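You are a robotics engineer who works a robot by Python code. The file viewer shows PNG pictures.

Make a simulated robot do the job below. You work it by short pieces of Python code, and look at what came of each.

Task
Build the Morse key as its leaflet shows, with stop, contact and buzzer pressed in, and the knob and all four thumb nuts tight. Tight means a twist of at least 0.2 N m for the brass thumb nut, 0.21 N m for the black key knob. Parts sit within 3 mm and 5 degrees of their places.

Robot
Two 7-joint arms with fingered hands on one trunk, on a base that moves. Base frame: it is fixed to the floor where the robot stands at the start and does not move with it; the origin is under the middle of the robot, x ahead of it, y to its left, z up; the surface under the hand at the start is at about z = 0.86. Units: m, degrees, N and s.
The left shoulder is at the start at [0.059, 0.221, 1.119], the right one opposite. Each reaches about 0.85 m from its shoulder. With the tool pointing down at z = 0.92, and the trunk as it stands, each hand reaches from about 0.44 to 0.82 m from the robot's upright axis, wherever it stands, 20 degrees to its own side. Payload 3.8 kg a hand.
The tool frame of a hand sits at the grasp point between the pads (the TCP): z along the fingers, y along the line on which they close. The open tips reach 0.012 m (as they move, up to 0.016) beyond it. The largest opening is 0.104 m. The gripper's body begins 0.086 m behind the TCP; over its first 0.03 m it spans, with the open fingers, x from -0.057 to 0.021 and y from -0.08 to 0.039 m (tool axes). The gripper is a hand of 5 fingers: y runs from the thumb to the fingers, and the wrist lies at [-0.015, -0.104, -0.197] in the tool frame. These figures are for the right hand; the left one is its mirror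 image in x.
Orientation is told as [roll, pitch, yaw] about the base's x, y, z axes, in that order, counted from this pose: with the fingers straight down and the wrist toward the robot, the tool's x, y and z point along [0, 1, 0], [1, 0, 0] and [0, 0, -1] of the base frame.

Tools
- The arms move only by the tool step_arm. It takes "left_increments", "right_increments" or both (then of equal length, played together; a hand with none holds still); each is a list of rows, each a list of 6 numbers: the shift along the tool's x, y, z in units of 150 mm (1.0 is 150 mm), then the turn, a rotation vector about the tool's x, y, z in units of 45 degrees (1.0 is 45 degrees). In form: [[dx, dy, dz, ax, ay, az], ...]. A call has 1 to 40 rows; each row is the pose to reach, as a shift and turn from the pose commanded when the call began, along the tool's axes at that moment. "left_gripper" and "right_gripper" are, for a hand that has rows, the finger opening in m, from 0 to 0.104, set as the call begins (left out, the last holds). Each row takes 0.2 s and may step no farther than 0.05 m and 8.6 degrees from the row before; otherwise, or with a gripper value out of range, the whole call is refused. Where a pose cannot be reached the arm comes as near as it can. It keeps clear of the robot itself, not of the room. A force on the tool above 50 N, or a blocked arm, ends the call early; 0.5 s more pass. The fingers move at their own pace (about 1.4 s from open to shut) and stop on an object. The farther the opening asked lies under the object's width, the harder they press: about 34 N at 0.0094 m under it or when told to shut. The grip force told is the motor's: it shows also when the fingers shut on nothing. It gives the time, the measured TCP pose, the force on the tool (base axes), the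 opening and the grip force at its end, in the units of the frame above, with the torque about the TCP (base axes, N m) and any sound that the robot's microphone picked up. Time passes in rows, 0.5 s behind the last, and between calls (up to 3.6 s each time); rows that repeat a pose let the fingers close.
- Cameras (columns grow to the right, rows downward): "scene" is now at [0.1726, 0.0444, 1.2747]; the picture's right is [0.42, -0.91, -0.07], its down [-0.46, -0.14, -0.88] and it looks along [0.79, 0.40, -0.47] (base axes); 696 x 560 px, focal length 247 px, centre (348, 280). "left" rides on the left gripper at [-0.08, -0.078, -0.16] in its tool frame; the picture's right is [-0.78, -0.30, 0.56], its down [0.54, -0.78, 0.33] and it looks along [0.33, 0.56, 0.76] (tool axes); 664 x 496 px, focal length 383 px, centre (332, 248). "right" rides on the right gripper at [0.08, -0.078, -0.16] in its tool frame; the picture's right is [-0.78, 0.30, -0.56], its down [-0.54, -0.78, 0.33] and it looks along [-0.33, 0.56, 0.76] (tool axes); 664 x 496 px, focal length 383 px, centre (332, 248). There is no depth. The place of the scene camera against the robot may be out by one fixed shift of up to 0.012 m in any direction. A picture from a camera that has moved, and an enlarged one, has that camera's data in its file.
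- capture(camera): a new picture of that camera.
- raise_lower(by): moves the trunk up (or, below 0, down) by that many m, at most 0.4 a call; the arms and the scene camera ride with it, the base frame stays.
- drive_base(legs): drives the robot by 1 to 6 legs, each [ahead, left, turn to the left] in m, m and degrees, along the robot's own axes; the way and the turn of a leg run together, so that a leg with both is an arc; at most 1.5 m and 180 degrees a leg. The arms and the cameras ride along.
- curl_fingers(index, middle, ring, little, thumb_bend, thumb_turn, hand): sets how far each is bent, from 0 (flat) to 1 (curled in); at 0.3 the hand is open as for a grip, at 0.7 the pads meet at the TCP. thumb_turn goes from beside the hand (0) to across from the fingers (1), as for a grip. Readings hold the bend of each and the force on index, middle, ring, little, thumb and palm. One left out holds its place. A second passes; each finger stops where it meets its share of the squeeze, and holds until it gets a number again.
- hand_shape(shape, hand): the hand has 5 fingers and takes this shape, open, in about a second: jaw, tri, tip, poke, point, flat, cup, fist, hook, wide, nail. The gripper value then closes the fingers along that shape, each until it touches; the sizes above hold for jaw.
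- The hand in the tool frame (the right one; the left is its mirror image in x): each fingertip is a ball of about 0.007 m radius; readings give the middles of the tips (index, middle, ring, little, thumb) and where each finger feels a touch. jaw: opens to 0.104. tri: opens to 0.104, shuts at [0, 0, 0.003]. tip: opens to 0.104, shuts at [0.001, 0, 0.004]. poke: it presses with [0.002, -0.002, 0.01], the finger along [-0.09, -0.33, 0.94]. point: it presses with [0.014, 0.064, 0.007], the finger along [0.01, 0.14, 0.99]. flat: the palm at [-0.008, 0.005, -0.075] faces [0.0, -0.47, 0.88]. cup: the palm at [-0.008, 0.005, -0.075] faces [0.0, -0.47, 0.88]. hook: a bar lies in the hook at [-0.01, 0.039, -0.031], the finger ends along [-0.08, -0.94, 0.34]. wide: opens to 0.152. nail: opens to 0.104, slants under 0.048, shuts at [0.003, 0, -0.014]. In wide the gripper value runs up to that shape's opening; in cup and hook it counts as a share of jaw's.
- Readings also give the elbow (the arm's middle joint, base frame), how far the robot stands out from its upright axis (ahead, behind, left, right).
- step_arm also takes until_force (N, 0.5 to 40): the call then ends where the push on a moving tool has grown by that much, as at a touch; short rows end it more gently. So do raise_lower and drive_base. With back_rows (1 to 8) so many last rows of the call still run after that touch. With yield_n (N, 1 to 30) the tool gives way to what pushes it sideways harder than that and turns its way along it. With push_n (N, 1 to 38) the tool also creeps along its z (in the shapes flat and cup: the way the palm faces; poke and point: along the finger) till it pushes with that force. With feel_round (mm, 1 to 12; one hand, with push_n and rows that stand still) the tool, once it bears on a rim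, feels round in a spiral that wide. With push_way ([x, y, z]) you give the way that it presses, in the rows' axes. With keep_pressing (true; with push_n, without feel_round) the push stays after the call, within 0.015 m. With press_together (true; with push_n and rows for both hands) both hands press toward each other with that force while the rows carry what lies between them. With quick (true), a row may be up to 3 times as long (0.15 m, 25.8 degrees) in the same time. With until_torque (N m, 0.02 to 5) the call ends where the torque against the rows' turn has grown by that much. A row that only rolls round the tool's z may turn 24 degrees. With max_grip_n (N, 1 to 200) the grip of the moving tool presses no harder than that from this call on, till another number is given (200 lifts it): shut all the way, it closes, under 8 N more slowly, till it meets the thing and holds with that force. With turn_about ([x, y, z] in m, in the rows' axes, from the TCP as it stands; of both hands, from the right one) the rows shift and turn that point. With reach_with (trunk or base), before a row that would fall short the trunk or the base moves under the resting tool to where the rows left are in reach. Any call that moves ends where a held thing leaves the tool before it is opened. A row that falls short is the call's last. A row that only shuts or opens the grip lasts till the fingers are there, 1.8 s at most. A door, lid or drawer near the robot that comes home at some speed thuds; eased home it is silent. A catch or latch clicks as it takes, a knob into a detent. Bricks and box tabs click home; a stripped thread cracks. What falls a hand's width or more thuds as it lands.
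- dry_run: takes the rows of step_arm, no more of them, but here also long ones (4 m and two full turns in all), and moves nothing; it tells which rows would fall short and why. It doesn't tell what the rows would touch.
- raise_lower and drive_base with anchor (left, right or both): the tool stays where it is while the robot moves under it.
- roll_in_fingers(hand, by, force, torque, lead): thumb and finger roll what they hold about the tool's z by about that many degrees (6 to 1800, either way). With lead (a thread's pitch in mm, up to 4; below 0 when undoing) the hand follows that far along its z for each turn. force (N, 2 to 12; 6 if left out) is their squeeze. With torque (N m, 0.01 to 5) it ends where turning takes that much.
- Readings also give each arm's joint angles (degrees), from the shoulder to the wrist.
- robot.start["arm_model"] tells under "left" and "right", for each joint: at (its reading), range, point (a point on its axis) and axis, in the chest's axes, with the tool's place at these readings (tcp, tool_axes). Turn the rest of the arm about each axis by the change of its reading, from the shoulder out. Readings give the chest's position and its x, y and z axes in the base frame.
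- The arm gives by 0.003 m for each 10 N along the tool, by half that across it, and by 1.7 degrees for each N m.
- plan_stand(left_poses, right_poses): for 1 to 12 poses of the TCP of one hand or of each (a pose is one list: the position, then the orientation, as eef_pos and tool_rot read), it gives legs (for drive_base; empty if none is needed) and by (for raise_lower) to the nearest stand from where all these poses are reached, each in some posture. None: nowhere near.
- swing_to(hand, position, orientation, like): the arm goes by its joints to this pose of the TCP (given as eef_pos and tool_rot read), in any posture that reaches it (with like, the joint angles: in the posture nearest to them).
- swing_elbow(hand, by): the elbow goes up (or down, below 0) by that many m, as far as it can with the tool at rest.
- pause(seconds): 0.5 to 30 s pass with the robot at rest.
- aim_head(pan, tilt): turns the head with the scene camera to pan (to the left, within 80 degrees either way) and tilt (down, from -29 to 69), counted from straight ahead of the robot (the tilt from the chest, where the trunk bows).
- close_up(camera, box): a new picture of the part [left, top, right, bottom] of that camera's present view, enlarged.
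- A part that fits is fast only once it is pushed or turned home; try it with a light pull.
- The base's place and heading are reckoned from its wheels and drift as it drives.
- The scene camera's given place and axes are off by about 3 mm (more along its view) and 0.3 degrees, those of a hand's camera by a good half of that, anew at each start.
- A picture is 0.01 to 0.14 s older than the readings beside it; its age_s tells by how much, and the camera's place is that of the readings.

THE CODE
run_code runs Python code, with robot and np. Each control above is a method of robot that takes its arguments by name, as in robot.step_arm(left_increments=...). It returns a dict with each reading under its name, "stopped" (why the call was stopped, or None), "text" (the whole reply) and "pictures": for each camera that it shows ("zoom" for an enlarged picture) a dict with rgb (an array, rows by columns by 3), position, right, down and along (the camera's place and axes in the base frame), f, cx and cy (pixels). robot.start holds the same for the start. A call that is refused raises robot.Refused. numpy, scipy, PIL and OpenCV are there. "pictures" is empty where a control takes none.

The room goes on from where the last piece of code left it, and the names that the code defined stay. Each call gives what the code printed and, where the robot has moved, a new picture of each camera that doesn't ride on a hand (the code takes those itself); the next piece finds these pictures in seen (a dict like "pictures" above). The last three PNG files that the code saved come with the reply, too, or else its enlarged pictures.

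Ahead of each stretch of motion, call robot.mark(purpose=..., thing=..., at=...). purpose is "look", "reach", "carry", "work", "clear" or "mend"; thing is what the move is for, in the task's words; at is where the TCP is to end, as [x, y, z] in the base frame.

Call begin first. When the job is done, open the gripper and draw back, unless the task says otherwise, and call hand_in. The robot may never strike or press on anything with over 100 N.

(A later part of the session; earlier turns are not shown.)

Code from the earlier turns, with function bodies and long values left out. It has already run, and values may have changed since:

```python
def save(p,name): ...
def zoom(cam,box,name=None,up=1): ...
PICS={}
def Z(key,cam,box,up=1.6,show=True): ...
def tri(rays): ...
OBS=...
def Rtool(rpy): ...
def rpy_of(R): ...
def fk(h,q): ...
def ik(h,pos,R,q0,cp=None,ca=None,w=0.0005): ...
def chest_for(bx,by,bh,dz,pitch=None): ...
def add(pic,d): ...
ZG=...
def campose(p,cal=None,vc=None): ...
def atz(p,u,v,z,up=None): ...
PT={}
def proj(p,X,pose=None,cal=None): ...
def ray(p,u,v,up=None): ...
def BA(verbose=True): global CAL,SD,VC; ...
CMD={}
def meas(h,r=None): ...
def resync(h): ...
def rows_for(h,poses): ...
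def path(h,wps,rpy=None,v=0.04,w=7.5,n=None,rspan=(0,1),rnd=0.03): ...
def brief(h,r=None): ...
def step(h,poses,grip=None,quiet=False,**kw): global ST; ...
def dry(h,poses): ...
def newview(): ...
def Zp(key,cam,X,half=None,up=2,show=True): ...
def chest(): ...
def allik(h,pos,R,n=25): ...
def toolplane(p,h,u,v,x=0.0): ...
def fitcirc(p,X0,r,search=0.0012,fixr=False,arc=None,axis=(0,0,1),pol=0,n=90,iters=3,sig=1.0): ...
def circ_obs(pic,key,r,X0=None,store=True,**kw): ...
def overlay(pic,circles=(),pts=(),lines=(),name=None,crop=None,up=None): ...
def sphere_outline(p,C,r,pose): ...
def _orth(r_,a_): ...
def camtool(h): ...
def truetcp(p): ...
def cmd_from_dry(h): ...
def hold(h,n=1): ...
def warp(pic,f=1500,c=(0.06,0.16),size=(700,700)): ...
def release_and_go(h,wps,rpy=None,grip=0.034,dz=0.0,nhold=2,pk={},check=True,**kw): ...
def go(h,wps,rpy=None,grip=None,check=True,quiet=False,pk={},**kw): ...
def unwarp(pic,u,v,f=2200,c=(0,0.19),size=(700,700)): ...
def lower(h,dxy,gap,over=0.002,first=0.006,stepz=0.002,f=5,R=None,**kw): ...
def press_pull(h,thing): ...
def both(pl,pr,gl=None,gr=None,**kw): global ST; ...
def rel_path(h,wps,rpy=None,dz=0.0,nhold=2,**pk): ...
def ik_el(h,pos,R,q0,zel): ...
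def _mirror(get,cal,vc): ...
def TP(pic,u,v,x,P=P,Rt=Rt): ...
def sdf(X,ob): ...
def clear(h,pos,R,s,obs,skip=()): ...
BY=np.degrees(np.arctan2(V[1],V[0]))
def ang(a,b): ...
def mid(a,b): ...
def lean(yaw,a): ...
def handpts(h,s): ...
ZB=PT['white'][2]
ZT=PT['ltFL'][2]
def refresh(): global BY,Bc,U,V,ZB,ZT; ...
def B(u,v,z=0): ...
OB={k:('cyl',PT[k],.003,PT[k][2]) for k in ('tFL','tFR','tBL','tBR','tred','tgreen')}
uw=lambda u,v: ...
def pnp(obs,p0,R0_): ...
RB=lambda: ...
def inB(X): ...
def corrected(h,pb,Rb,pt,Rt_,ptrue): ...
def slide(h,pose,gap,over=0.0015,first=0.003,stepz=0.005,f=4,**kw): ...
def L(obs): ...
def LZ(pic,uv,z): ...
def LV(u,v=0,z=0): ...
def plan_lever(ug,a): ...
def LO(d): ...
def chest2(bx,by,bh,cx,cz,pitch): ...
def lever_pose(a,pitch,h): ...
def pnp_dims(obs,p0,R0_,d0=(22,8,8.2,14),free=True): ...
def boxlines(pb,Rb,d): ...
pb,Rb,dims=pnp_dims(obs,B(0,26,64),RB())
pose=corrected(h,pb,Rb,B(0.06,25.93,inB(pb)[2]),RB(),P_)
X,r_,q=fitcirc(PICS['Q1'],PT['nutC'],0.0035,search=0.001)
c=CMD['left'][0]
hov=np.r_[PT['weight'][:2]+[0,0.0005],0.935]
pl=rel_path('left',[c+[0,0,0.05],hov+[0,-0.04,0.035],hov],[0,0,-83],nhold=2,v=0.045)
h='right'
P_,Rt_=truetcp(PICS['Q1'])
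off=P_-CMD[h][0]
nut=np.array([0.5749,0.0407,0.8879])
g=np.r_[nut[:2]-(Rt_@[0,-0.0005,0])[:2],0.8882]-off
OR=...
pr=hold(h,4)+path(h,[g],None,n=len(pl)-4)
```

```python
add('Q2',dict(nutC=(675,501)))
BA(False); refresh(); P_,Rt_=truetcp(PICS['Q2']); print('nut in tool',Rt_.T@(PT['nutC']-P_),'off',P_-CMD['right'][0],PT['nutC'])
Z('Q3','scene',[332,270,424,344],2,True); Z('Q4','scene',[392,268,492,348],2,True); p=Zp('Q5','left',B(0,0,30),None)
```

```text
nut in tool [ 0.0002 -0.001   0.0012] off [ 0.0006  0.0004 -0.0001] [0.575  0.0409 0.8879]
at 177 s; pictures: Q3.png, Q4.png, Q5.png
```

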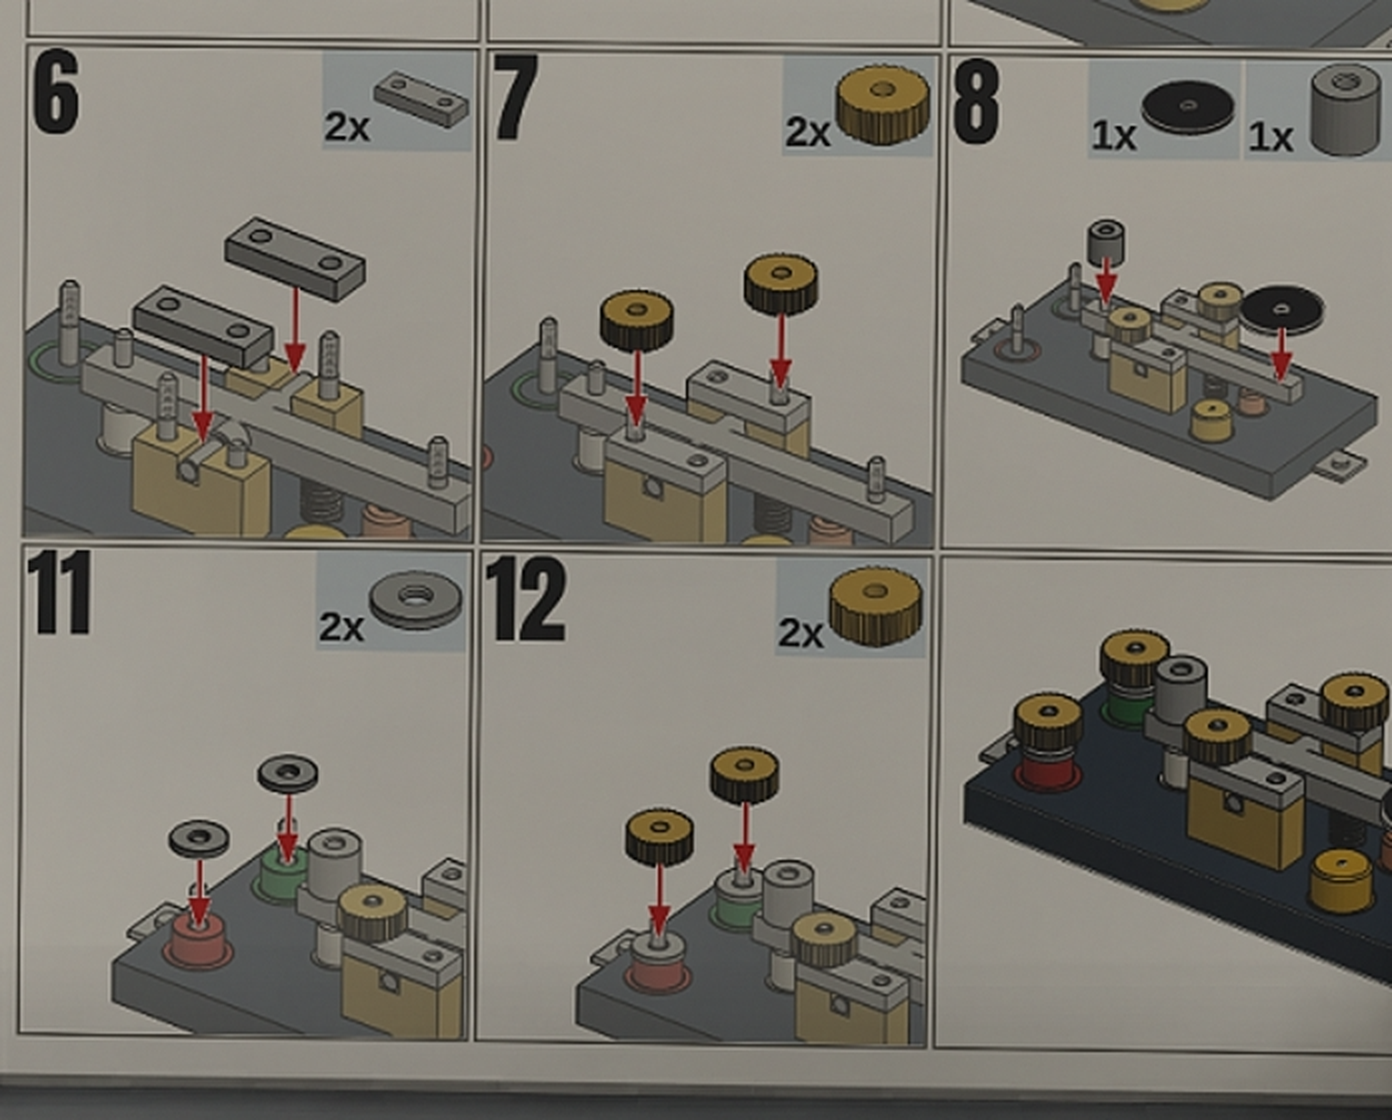

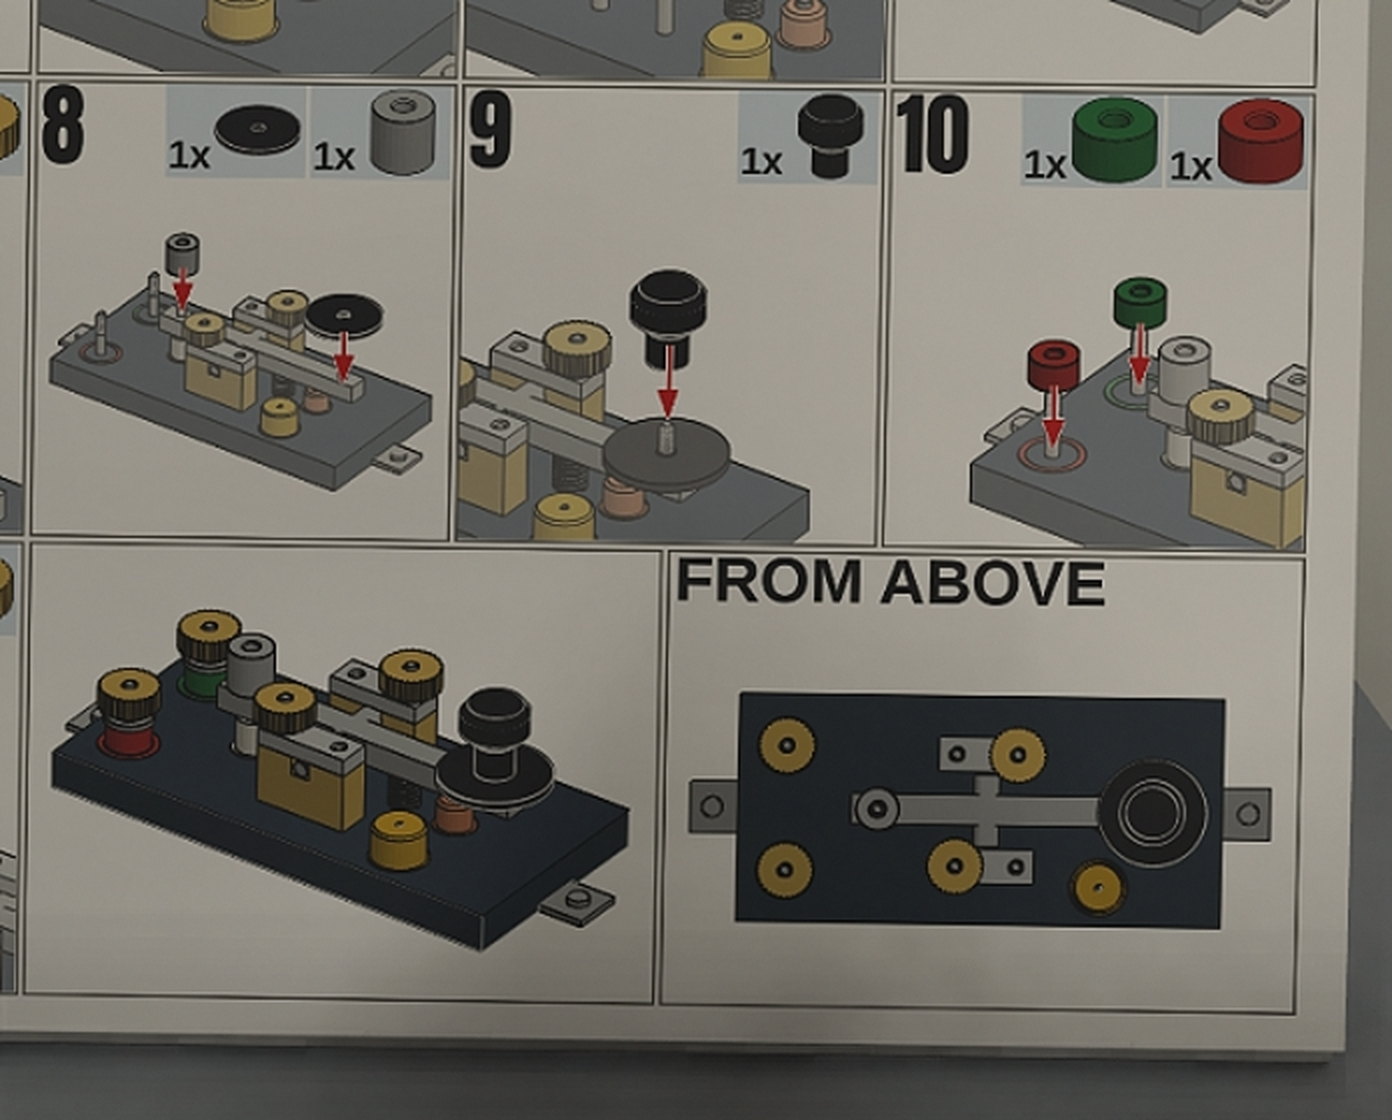

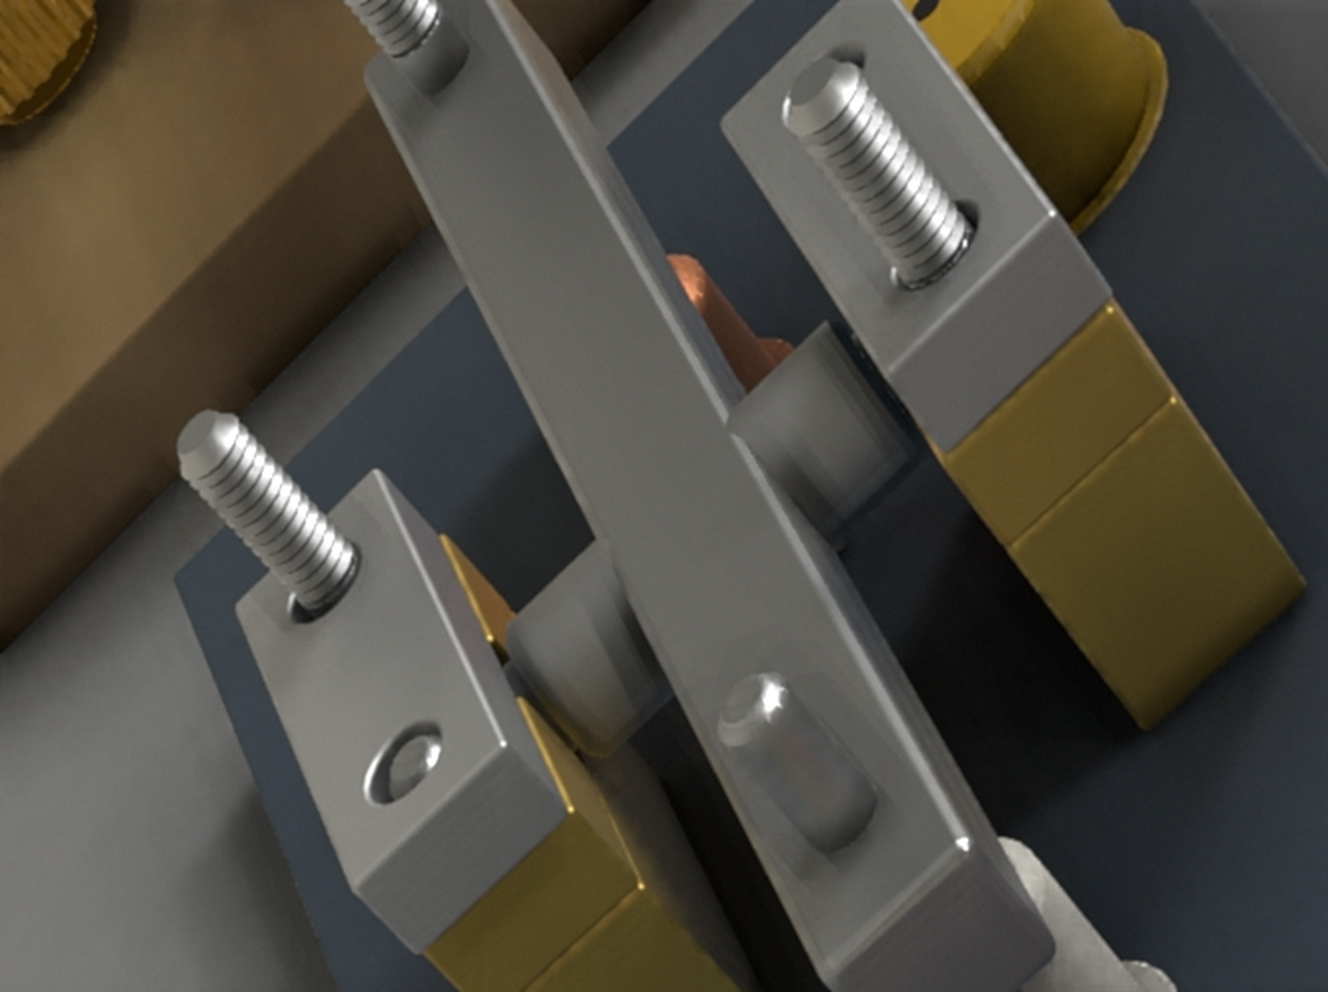

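```python
h='right'
r=step(h,hold(h),grip=0.012,max_grip_n=10)
c,R=CMD[h]
R3=Rtool([0,0,62])
hov=np.r_[PT['tFL'][:2]-(R3@[0.0002,-0.0007,0])[:2],0.9485]
robot.mark(purpose="carry",thing="brass thumb nut",at=[float(x) for x in hov-[0,0,0.006]])
pp=[(c+[0,0,0.004],R),(c+[0,0,0.012],R)]
sv=CMD[h]; CMD[h]=pp[-1]
pp+=path(h,[c+[0,0,0.075],hov+[0,-0.025,0.015],hov],[0,0,62],v=0.04,rspan=(0.12,0.92)); CMD[h]=sv
t=robot.dry_run(right_increments=rows_for(h,pp))['text']; print(t[:60],len(pp))
if t.startswith('every row') and r['right_width']>0.018:
    r=step(h,pp)
    X=B(-14,-26,55)
    p=Zp('R1','right',X,110); p=Zp('R2','scene',X,None); p=Zp('R3','left',X,None)
```

```text
right t 178.2 pos [0.5738, 0.0411, 0.8895] rot [0.0, 0.0, 85.2] F [0.2, -0.7, 0.2] T [0.0, 0.03, 0.0] w 0.0181 g 9.7 ff [9.5, 0.0, 0.1, 0.1, 9.6, 0.0] stop: None
   index [-0.0002, 0.0168, 0.0039] thumb [0.0004, -0.0172, 0.0022] q [68.8, 73.9, -78.5, 106.5, 109.7, -54.4, -56.4]
   | left_mean force: [-0.16, -0.02, -0.03]
   | right_mean force: [-0.02, 0.27, 0.09]
   | right_touch: [[0.0002, 0.0132, 0.0041], -, -, -, [-0.0017, -0.0118, 0.0026]]
   | right joints allow a turn about the tool's z of: [190.0, -140.0]
every row is in reach
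right fingertips at the last pose, as  13
right t 181.2 pos [0.5703, 0.291, 0.9479] rot [-0.1, 0.3, 62.0] F [0.2, 0.4, 0.6] T [-0.01, 0.0, 0.02] w 0.0178 g 10.3 ff [9.4, 0.1, 0.0, 0.1, 9.3, 0.0] stop: None
   index [-0.0002, 0.0168, 0.0039] thumb [0.0004, -0.0172, 0.0022] q [80.1, 38.9, -82.9, 109.8, 66.4, -56.7, 20.0]
   | right_touch: [[0.0, 0.0129, 0.0042], -, -, -, [-0.0008, -0.0122, 0.0027]]
   | right joints allow a turn about the tool's z of: [160.0, -170.0]
at 181 s; pictures: scene, R1.png, R2.png, R3.png
```

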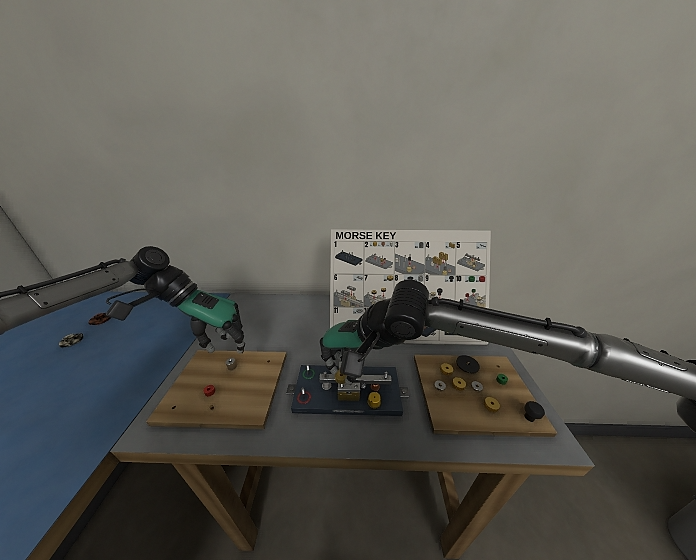

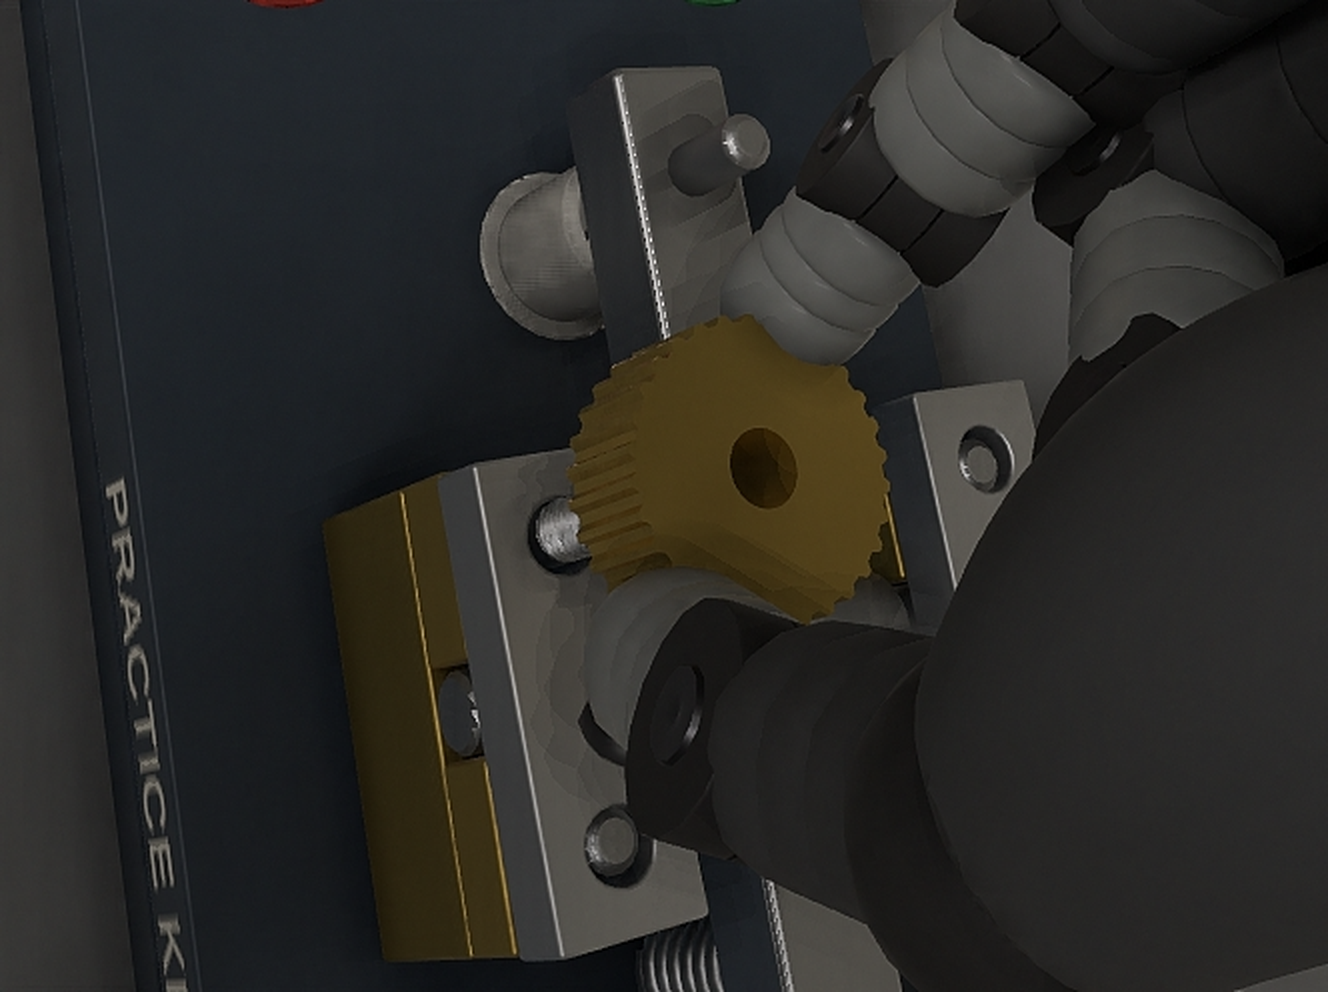

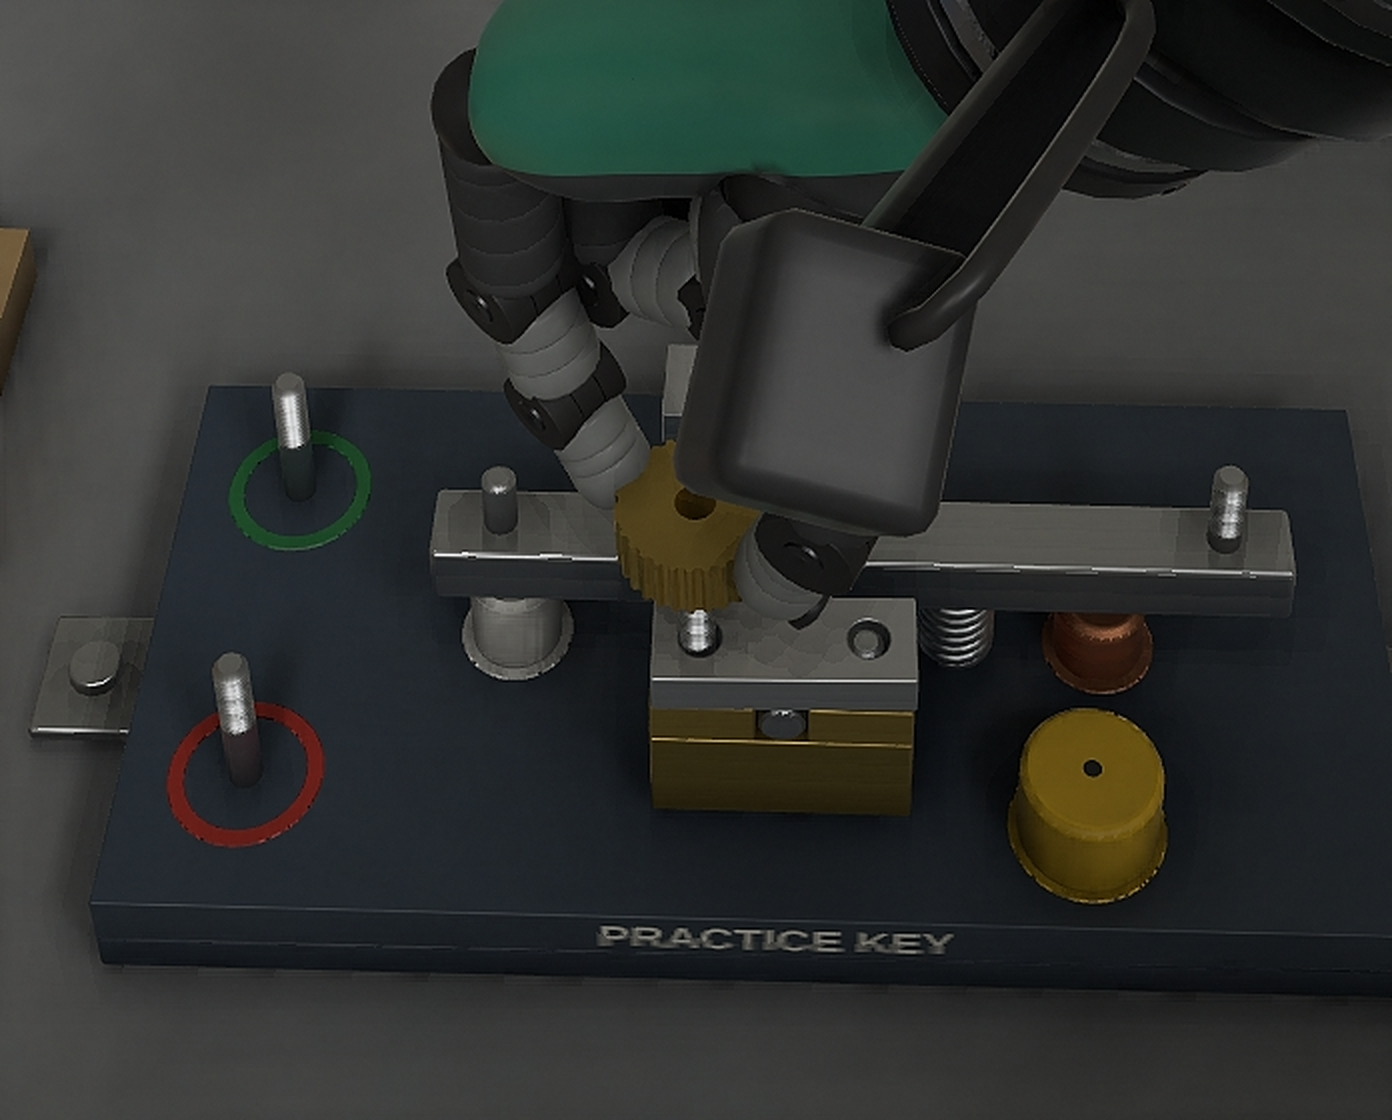

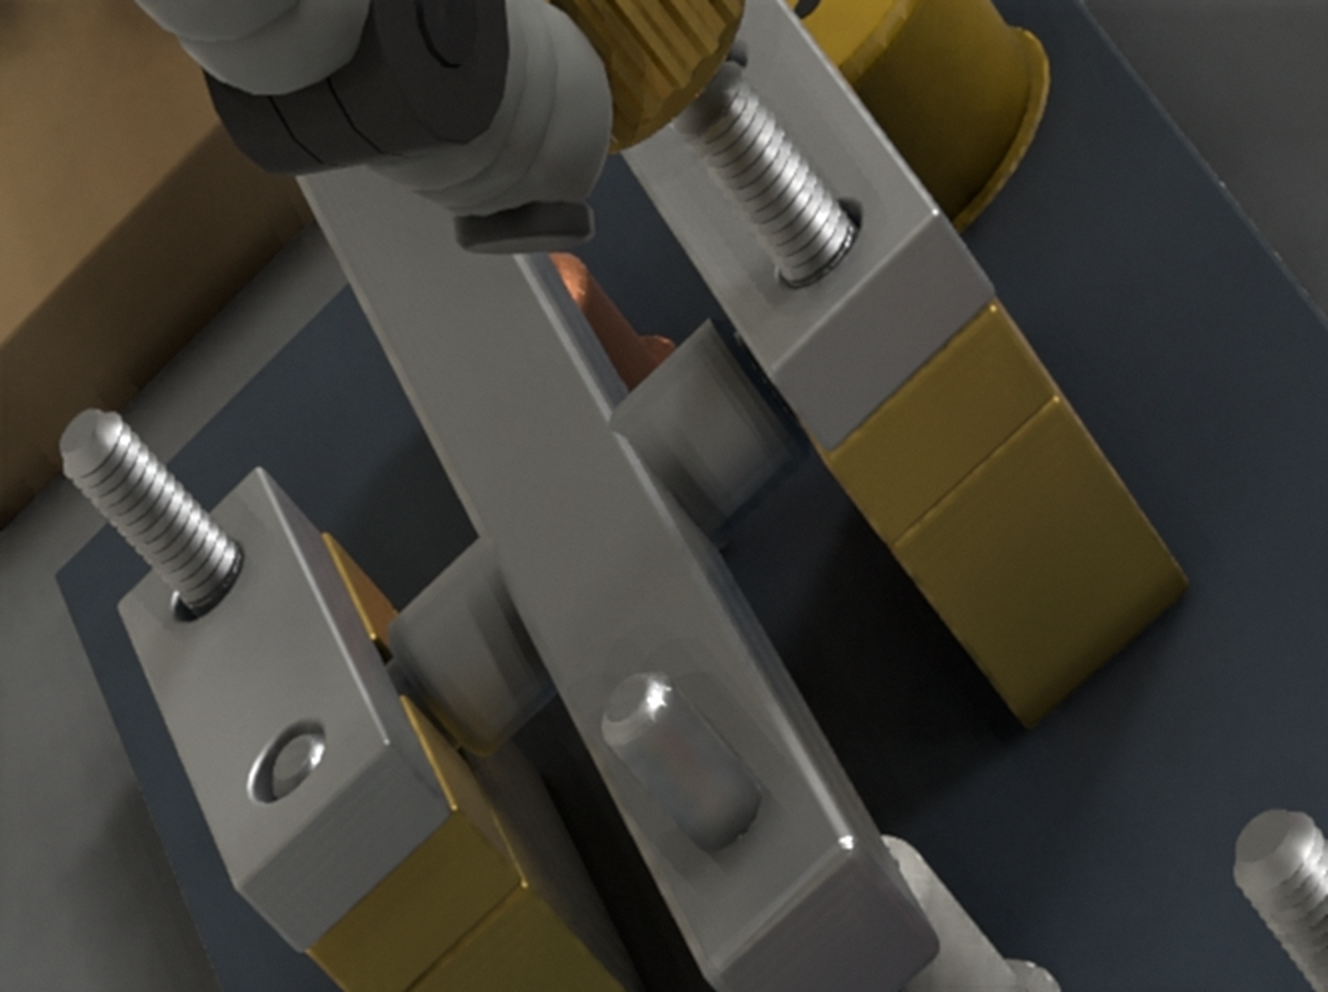

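```python
add('R1',dict(tFR=(615,843),tBL=(983,463),n1=(763,468)))
add('R2',dict(tFR=(866,641),tred=(231,664),tgreen=(289,385),buzz2=(1092,768),red=(246,774),green=(300,490),n1=(695,501)))
PT['n1']=B(-14,-26,68)
BA(False); refresh()
P_,Rt_=truetcp(PICS['R1']); print('n1',inB(PT['n1']),'in tool',Rt_.T@(PT['n1']-P_),'off',P_-CMD['right'][0],rpy_of(Rt_))
def nutc(X,ax=(0,0,1)): 
    ax=np.array(ax,float); return [(X,0.0128),(X,0.0034),(X-ax*0.010,0.0128,(0,255,0))]
overlay('R1',circles=nutc(PT['n1']),pts=[PT['tFL'],PT['tFR'],PT['tBL']],crop=(480,250,1050,900))
overlay('R2',circles=nutc(PT['n1']),pts=[PT['tFL'],PT['tFR']],crop=(560,400,940,720))
overlay('Q2',circles=nutc(PT['nutC']),crop=(430,290,900,720))
```

```text
n1 [-13.76 -26.95  70.7 ] in tool [ 0.0018 -0.0028 -0.0029] off [ 0.0015  0.0006 -0.0026] [-0.2163  0.4107 62.079 ]
at 181 s; pictures: R1_o.png, R2_o.png, Q2_o.png
```

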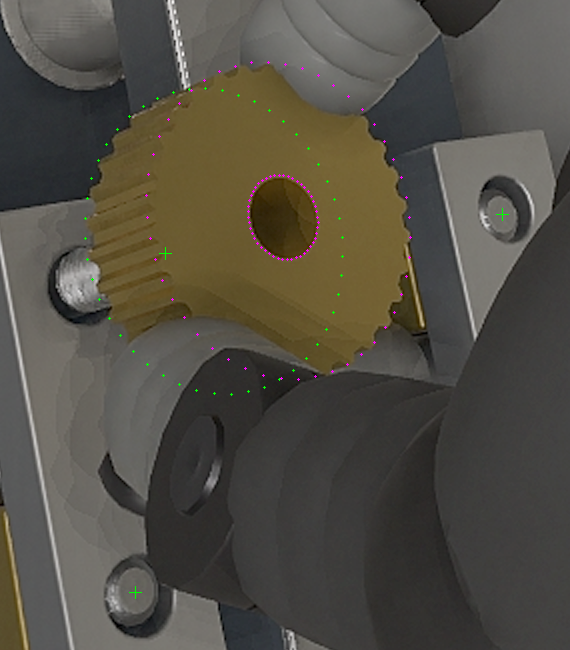

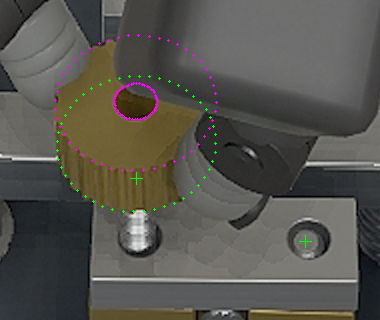

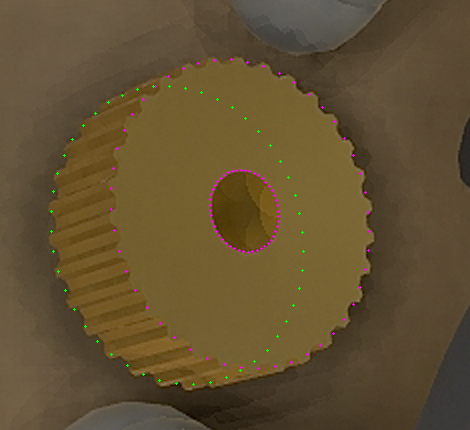

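```python
del OBS['n1']; del PT['n1']
p=Zp('R4','right',B(-50,-10,30),170)
overlay('R4',pts=[PT[k] for k in ('tred','tgreen','red','green','tFR','tBL','lP','buzz2','cFL','cBL')])
print({k:np.round(proj(p,PT[k])*2).tolist() for k in ('tred','tgreen','red','green','tFR','tBL','lP','buzz2','cFL','cBL')})
```

```text
{'tred': [519.0, 248.0], 'tgreen': [808.0, 265.0], 'red': [447.0, 316.0], 'green': [723.0, 324.0], 'tFR': [671.0, 932.0], 'tBL': [908.0, 688.0], 'lP': [761.0, 475.0], 'buzz2': [596.0, 1238.0], 'cFL': [297.0, 193.0], 'cBL': [797.0, 231.0]}
at 181 s; pictures: R4.png, R4_o.png
```

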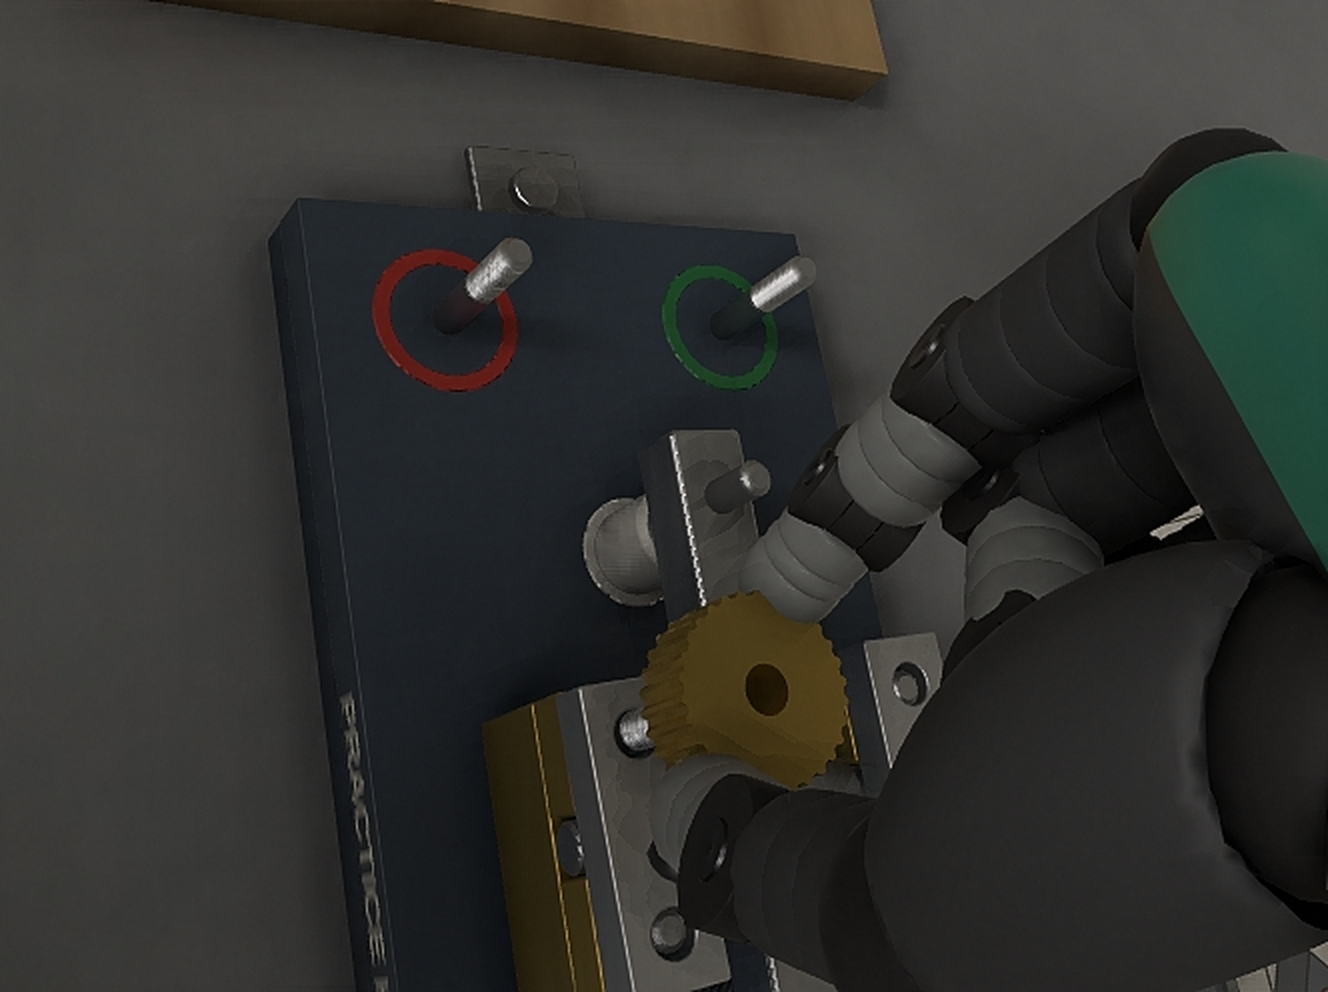

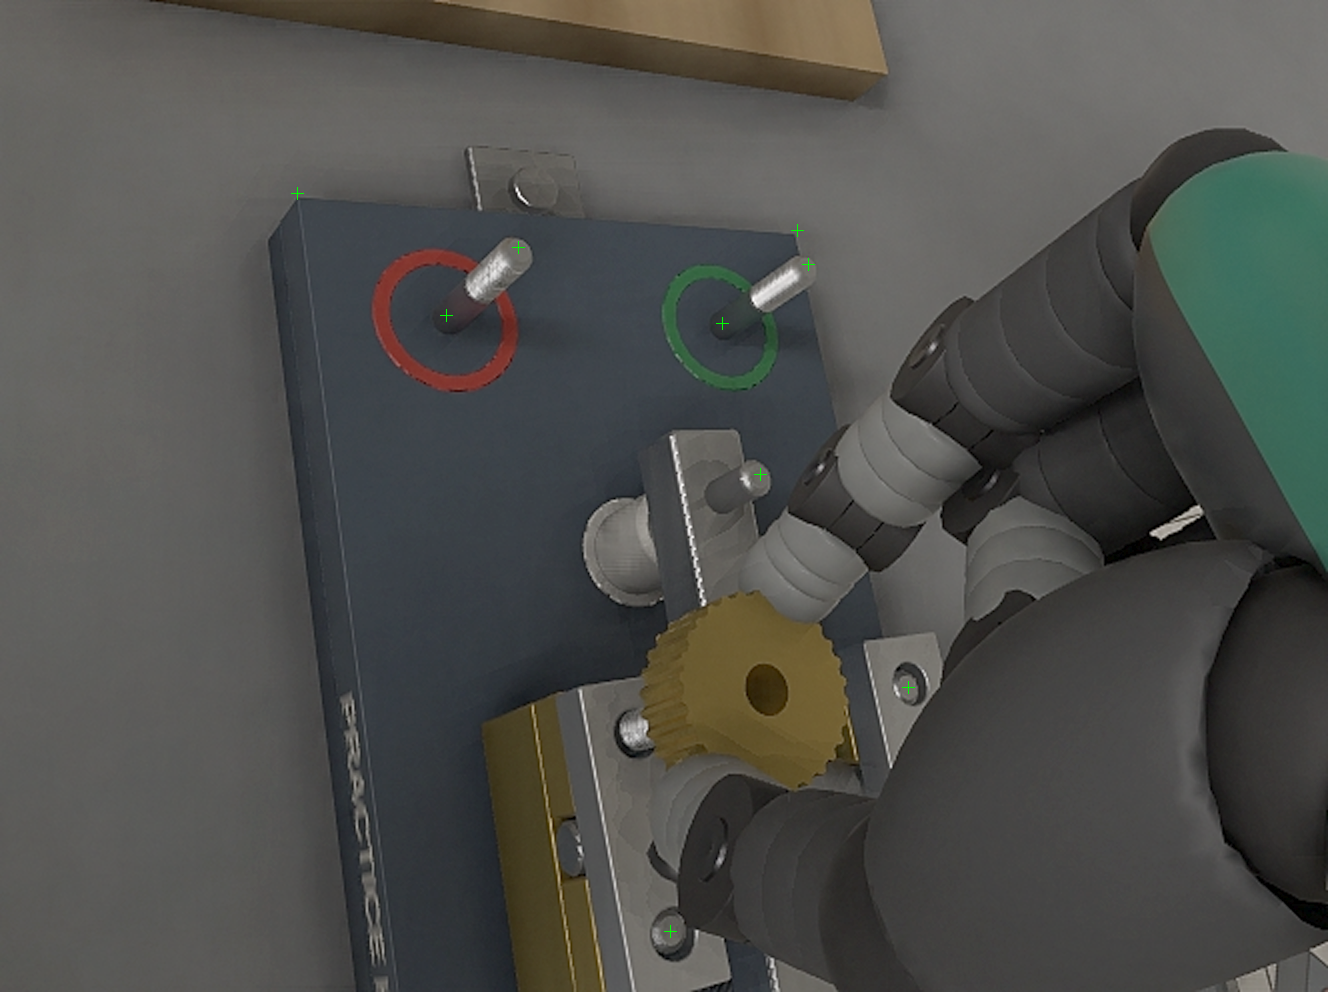

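```python
add('R4',dict(tred=(518,251),tgreen=(806,268),red=(446,321),green=(720,328),cFL=(299,198),cBL=(795,234),ltBR=(887,73)))
BA(False); refresh()
def intool(pic,uv,z):
    p=PICS[pic]; P_,Rt_=truetcp(p); o,Rc=campose(p); X=atz(p,uv[0],uv[1],P_[2]-z)
    for _ in range(3):
        e=(Rt_.T@(X-P_))[2]-z; X=atz(p,uv[0],uv[1],X[2]+e)
    return X,Rt_.T@(X-P_),P_,Rt_
X,xt,P_,Rt_=intool('R1',(763,468),0.0012); print(inB(X),xt,'off',P_-CMD['right'][0],rpy_of(Rt_))
Xr,r_,q=fitcirc(PICS['R1'],X,0.0034,search=0.0008); print(inB(Xr),r_,q)
Xr,r_,q=fitcirc(PICS['Q2'],PT['nutC'],0.0034,search=0.0008); print(r_,q)
overlay('R1',circles=nutc(X),pts=[PT['tFL'],PT['tFR'],PT['tBL']],crop=(480*2,250*2,950*2,680*2),up=4)
overlay('R3',circles=nutc(X),pts=[PT['tFL'],PT['tBR']],crop=(400,0,1000,400))
overlay('R2',circles=nutc(X),pts=[PT['tFL'],PT['tFR']],crop=(560*2,400*2,940*2,720*2),up=4)
```

```text
[-14.02 -24.62  67.42] [-0.0003 -0.0009  0.0012] off [ 0.001   0.0006 -0.0017] [-0.1543  0.2314 62.0247]
[-14.02 -24.52  67.42] 0.003342467715274114 0.9888888888888889
0.003371123062967971 1.0
at 181 s; pictures: R1_o.png, R3_o.png, R2_o.png
```

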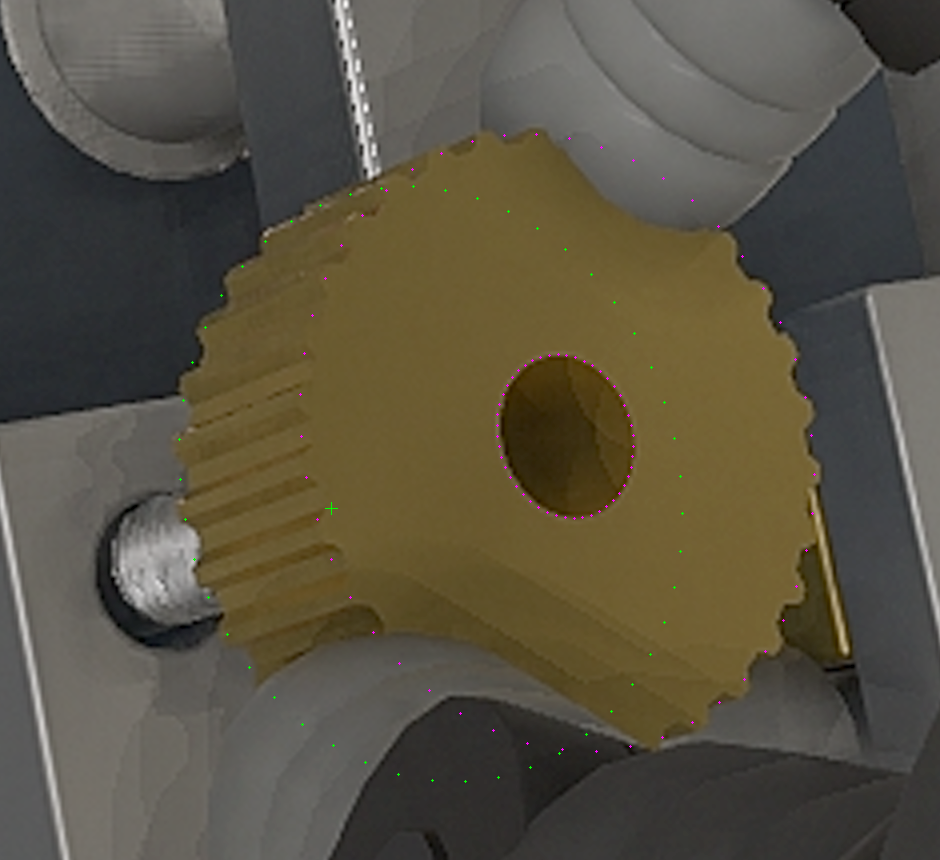

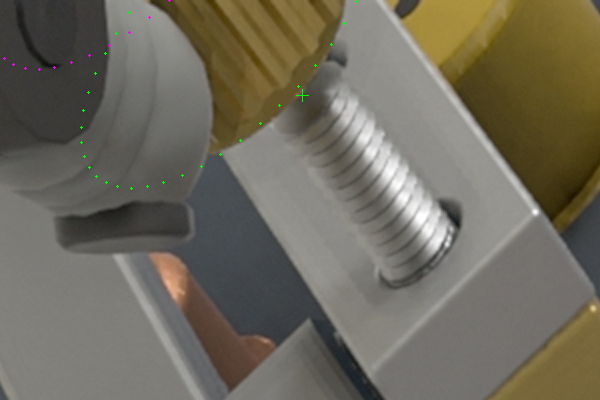

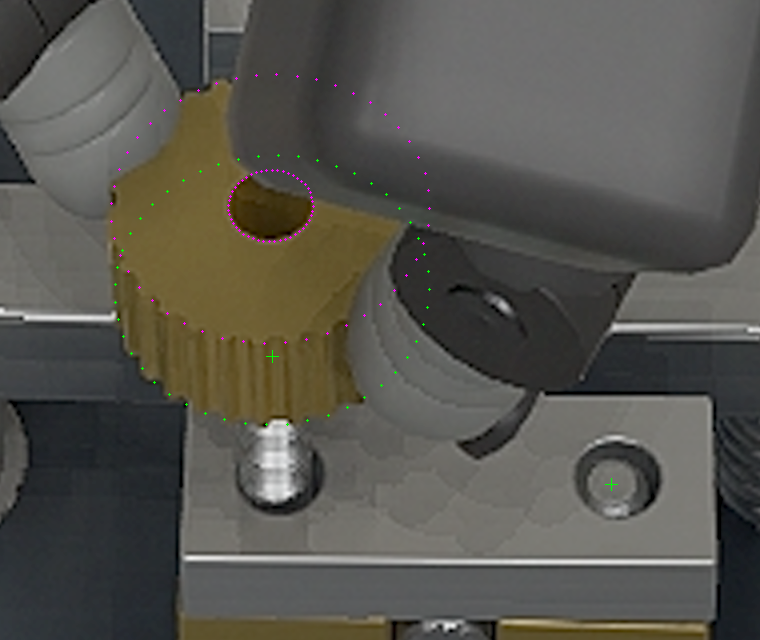

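```python
h='right'
d=PT['tFL']-(X+Xr)/2; print(d)
c,R=CMD[h]; xy=c[:2]+d[:2]
zz=[c[2]-0.0005,c[2]-0.002,c[2]-0.004,c[2]-0.006,c[2]-0.008,c[2]-0.010]
r=step(h,[(np.r_[xy,z],R) for z in zz],until_force=3)
if r['stopped']: CMD[h]=(CMD[h][0],R); CMD[h]=(cmd_from_dry(h),R); print(CMD[h][0],'went down',c[2]-CMD[h][0][2])
Xn=B(-14,-26,55)
p=Zp('R5','right',Xn,110); p=Zp('R6','scene',Xn,None); p=Zp('R7','left',Xn,None)
```

```text
[-0.0039  0.1248  0.0119]
Traceback (most recent call last):
  File "code120", line 5, in <module>
    r=step(h,[(np.r_[xy,z],R) for z in zz],until_force=3)
  File "code19", line 43, in step
    r=robot.step_arm(**a,**kw); ST=r
Refused: row 1 steps farther than a row can; nothing moved
at 181 s; pictures: scene
```

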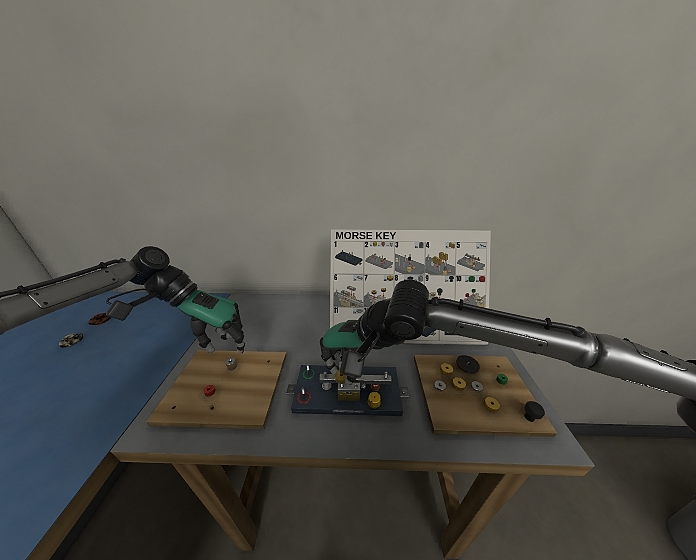

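```python
def seat(h,d,depth,f=3,first=0.0005,stepz=0.002,R=None,lim=0.004):
    assert np.linalg.norm(d[:2])<lim, d
    c=CMD[h][0].copy(); R=CMD[h][1] if R is None else R; xy=c[:2]+d[:2]
    n=int(np.ceil((depth-first)/stepz)); zz=[c[2]-first]+list(np.linspace(c[2]-first,c[2]-depth,n+1)[1:])
    r=step(h,[(np.r_[xy,z],R) for z in zz],until_force=f)
    if r['stopped']: CMD[h]=(CMD[h][0],R); CMD[h]=(cmd_from_dry(h),R)
    print('cmd',CMD[h][0],'went down mm',round((c[2]-CMD[h][0][2])*1000,1)); return r
h='right'
d=PT['tFL']-B(-14.02,-24.57,67.4); print(d)
r=seat(h,d,0.010)
Xn=B(-14,-26,55)
p=Zp('R5','right',Xn,110); p=Zp('R6','scene',Xn,None); p=Zp('R7','left',Xn,None)
```

```text
[-0.0014 -0.0001 -0.0169]
right t 182.9 pos [0.5662, 0.2907, 0.9365] rot [-0.2, 0.2, 62.1] F [0.9, -0.1, -0.3] T [0.01, 0.0, -0.01] w 0.0178 g 9.6 ff [10.3, 0.0, 0.0, 0.1, 9.7, 0.0] stop: None
   index [0.0013, 0.0167, 0.0042] thumb [0.0004, -0.0172, 0.0022] q [79.0, 39.1, -83.4, 110.1, 64.9, -55.9, 20.4]
   | right_touch: [[0.0015, 0.013, 0.004], -, -, -, [-0.0005, -0.0123, 0.0024]]
   | right joints allow a turn about the tool's z of: [160.0, -170.0]
cmd [0.5677 0.2911 0.9385] went down mm 10.0
at 183 s; pictures: scene, R5.png, R6.png, R7.png
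```

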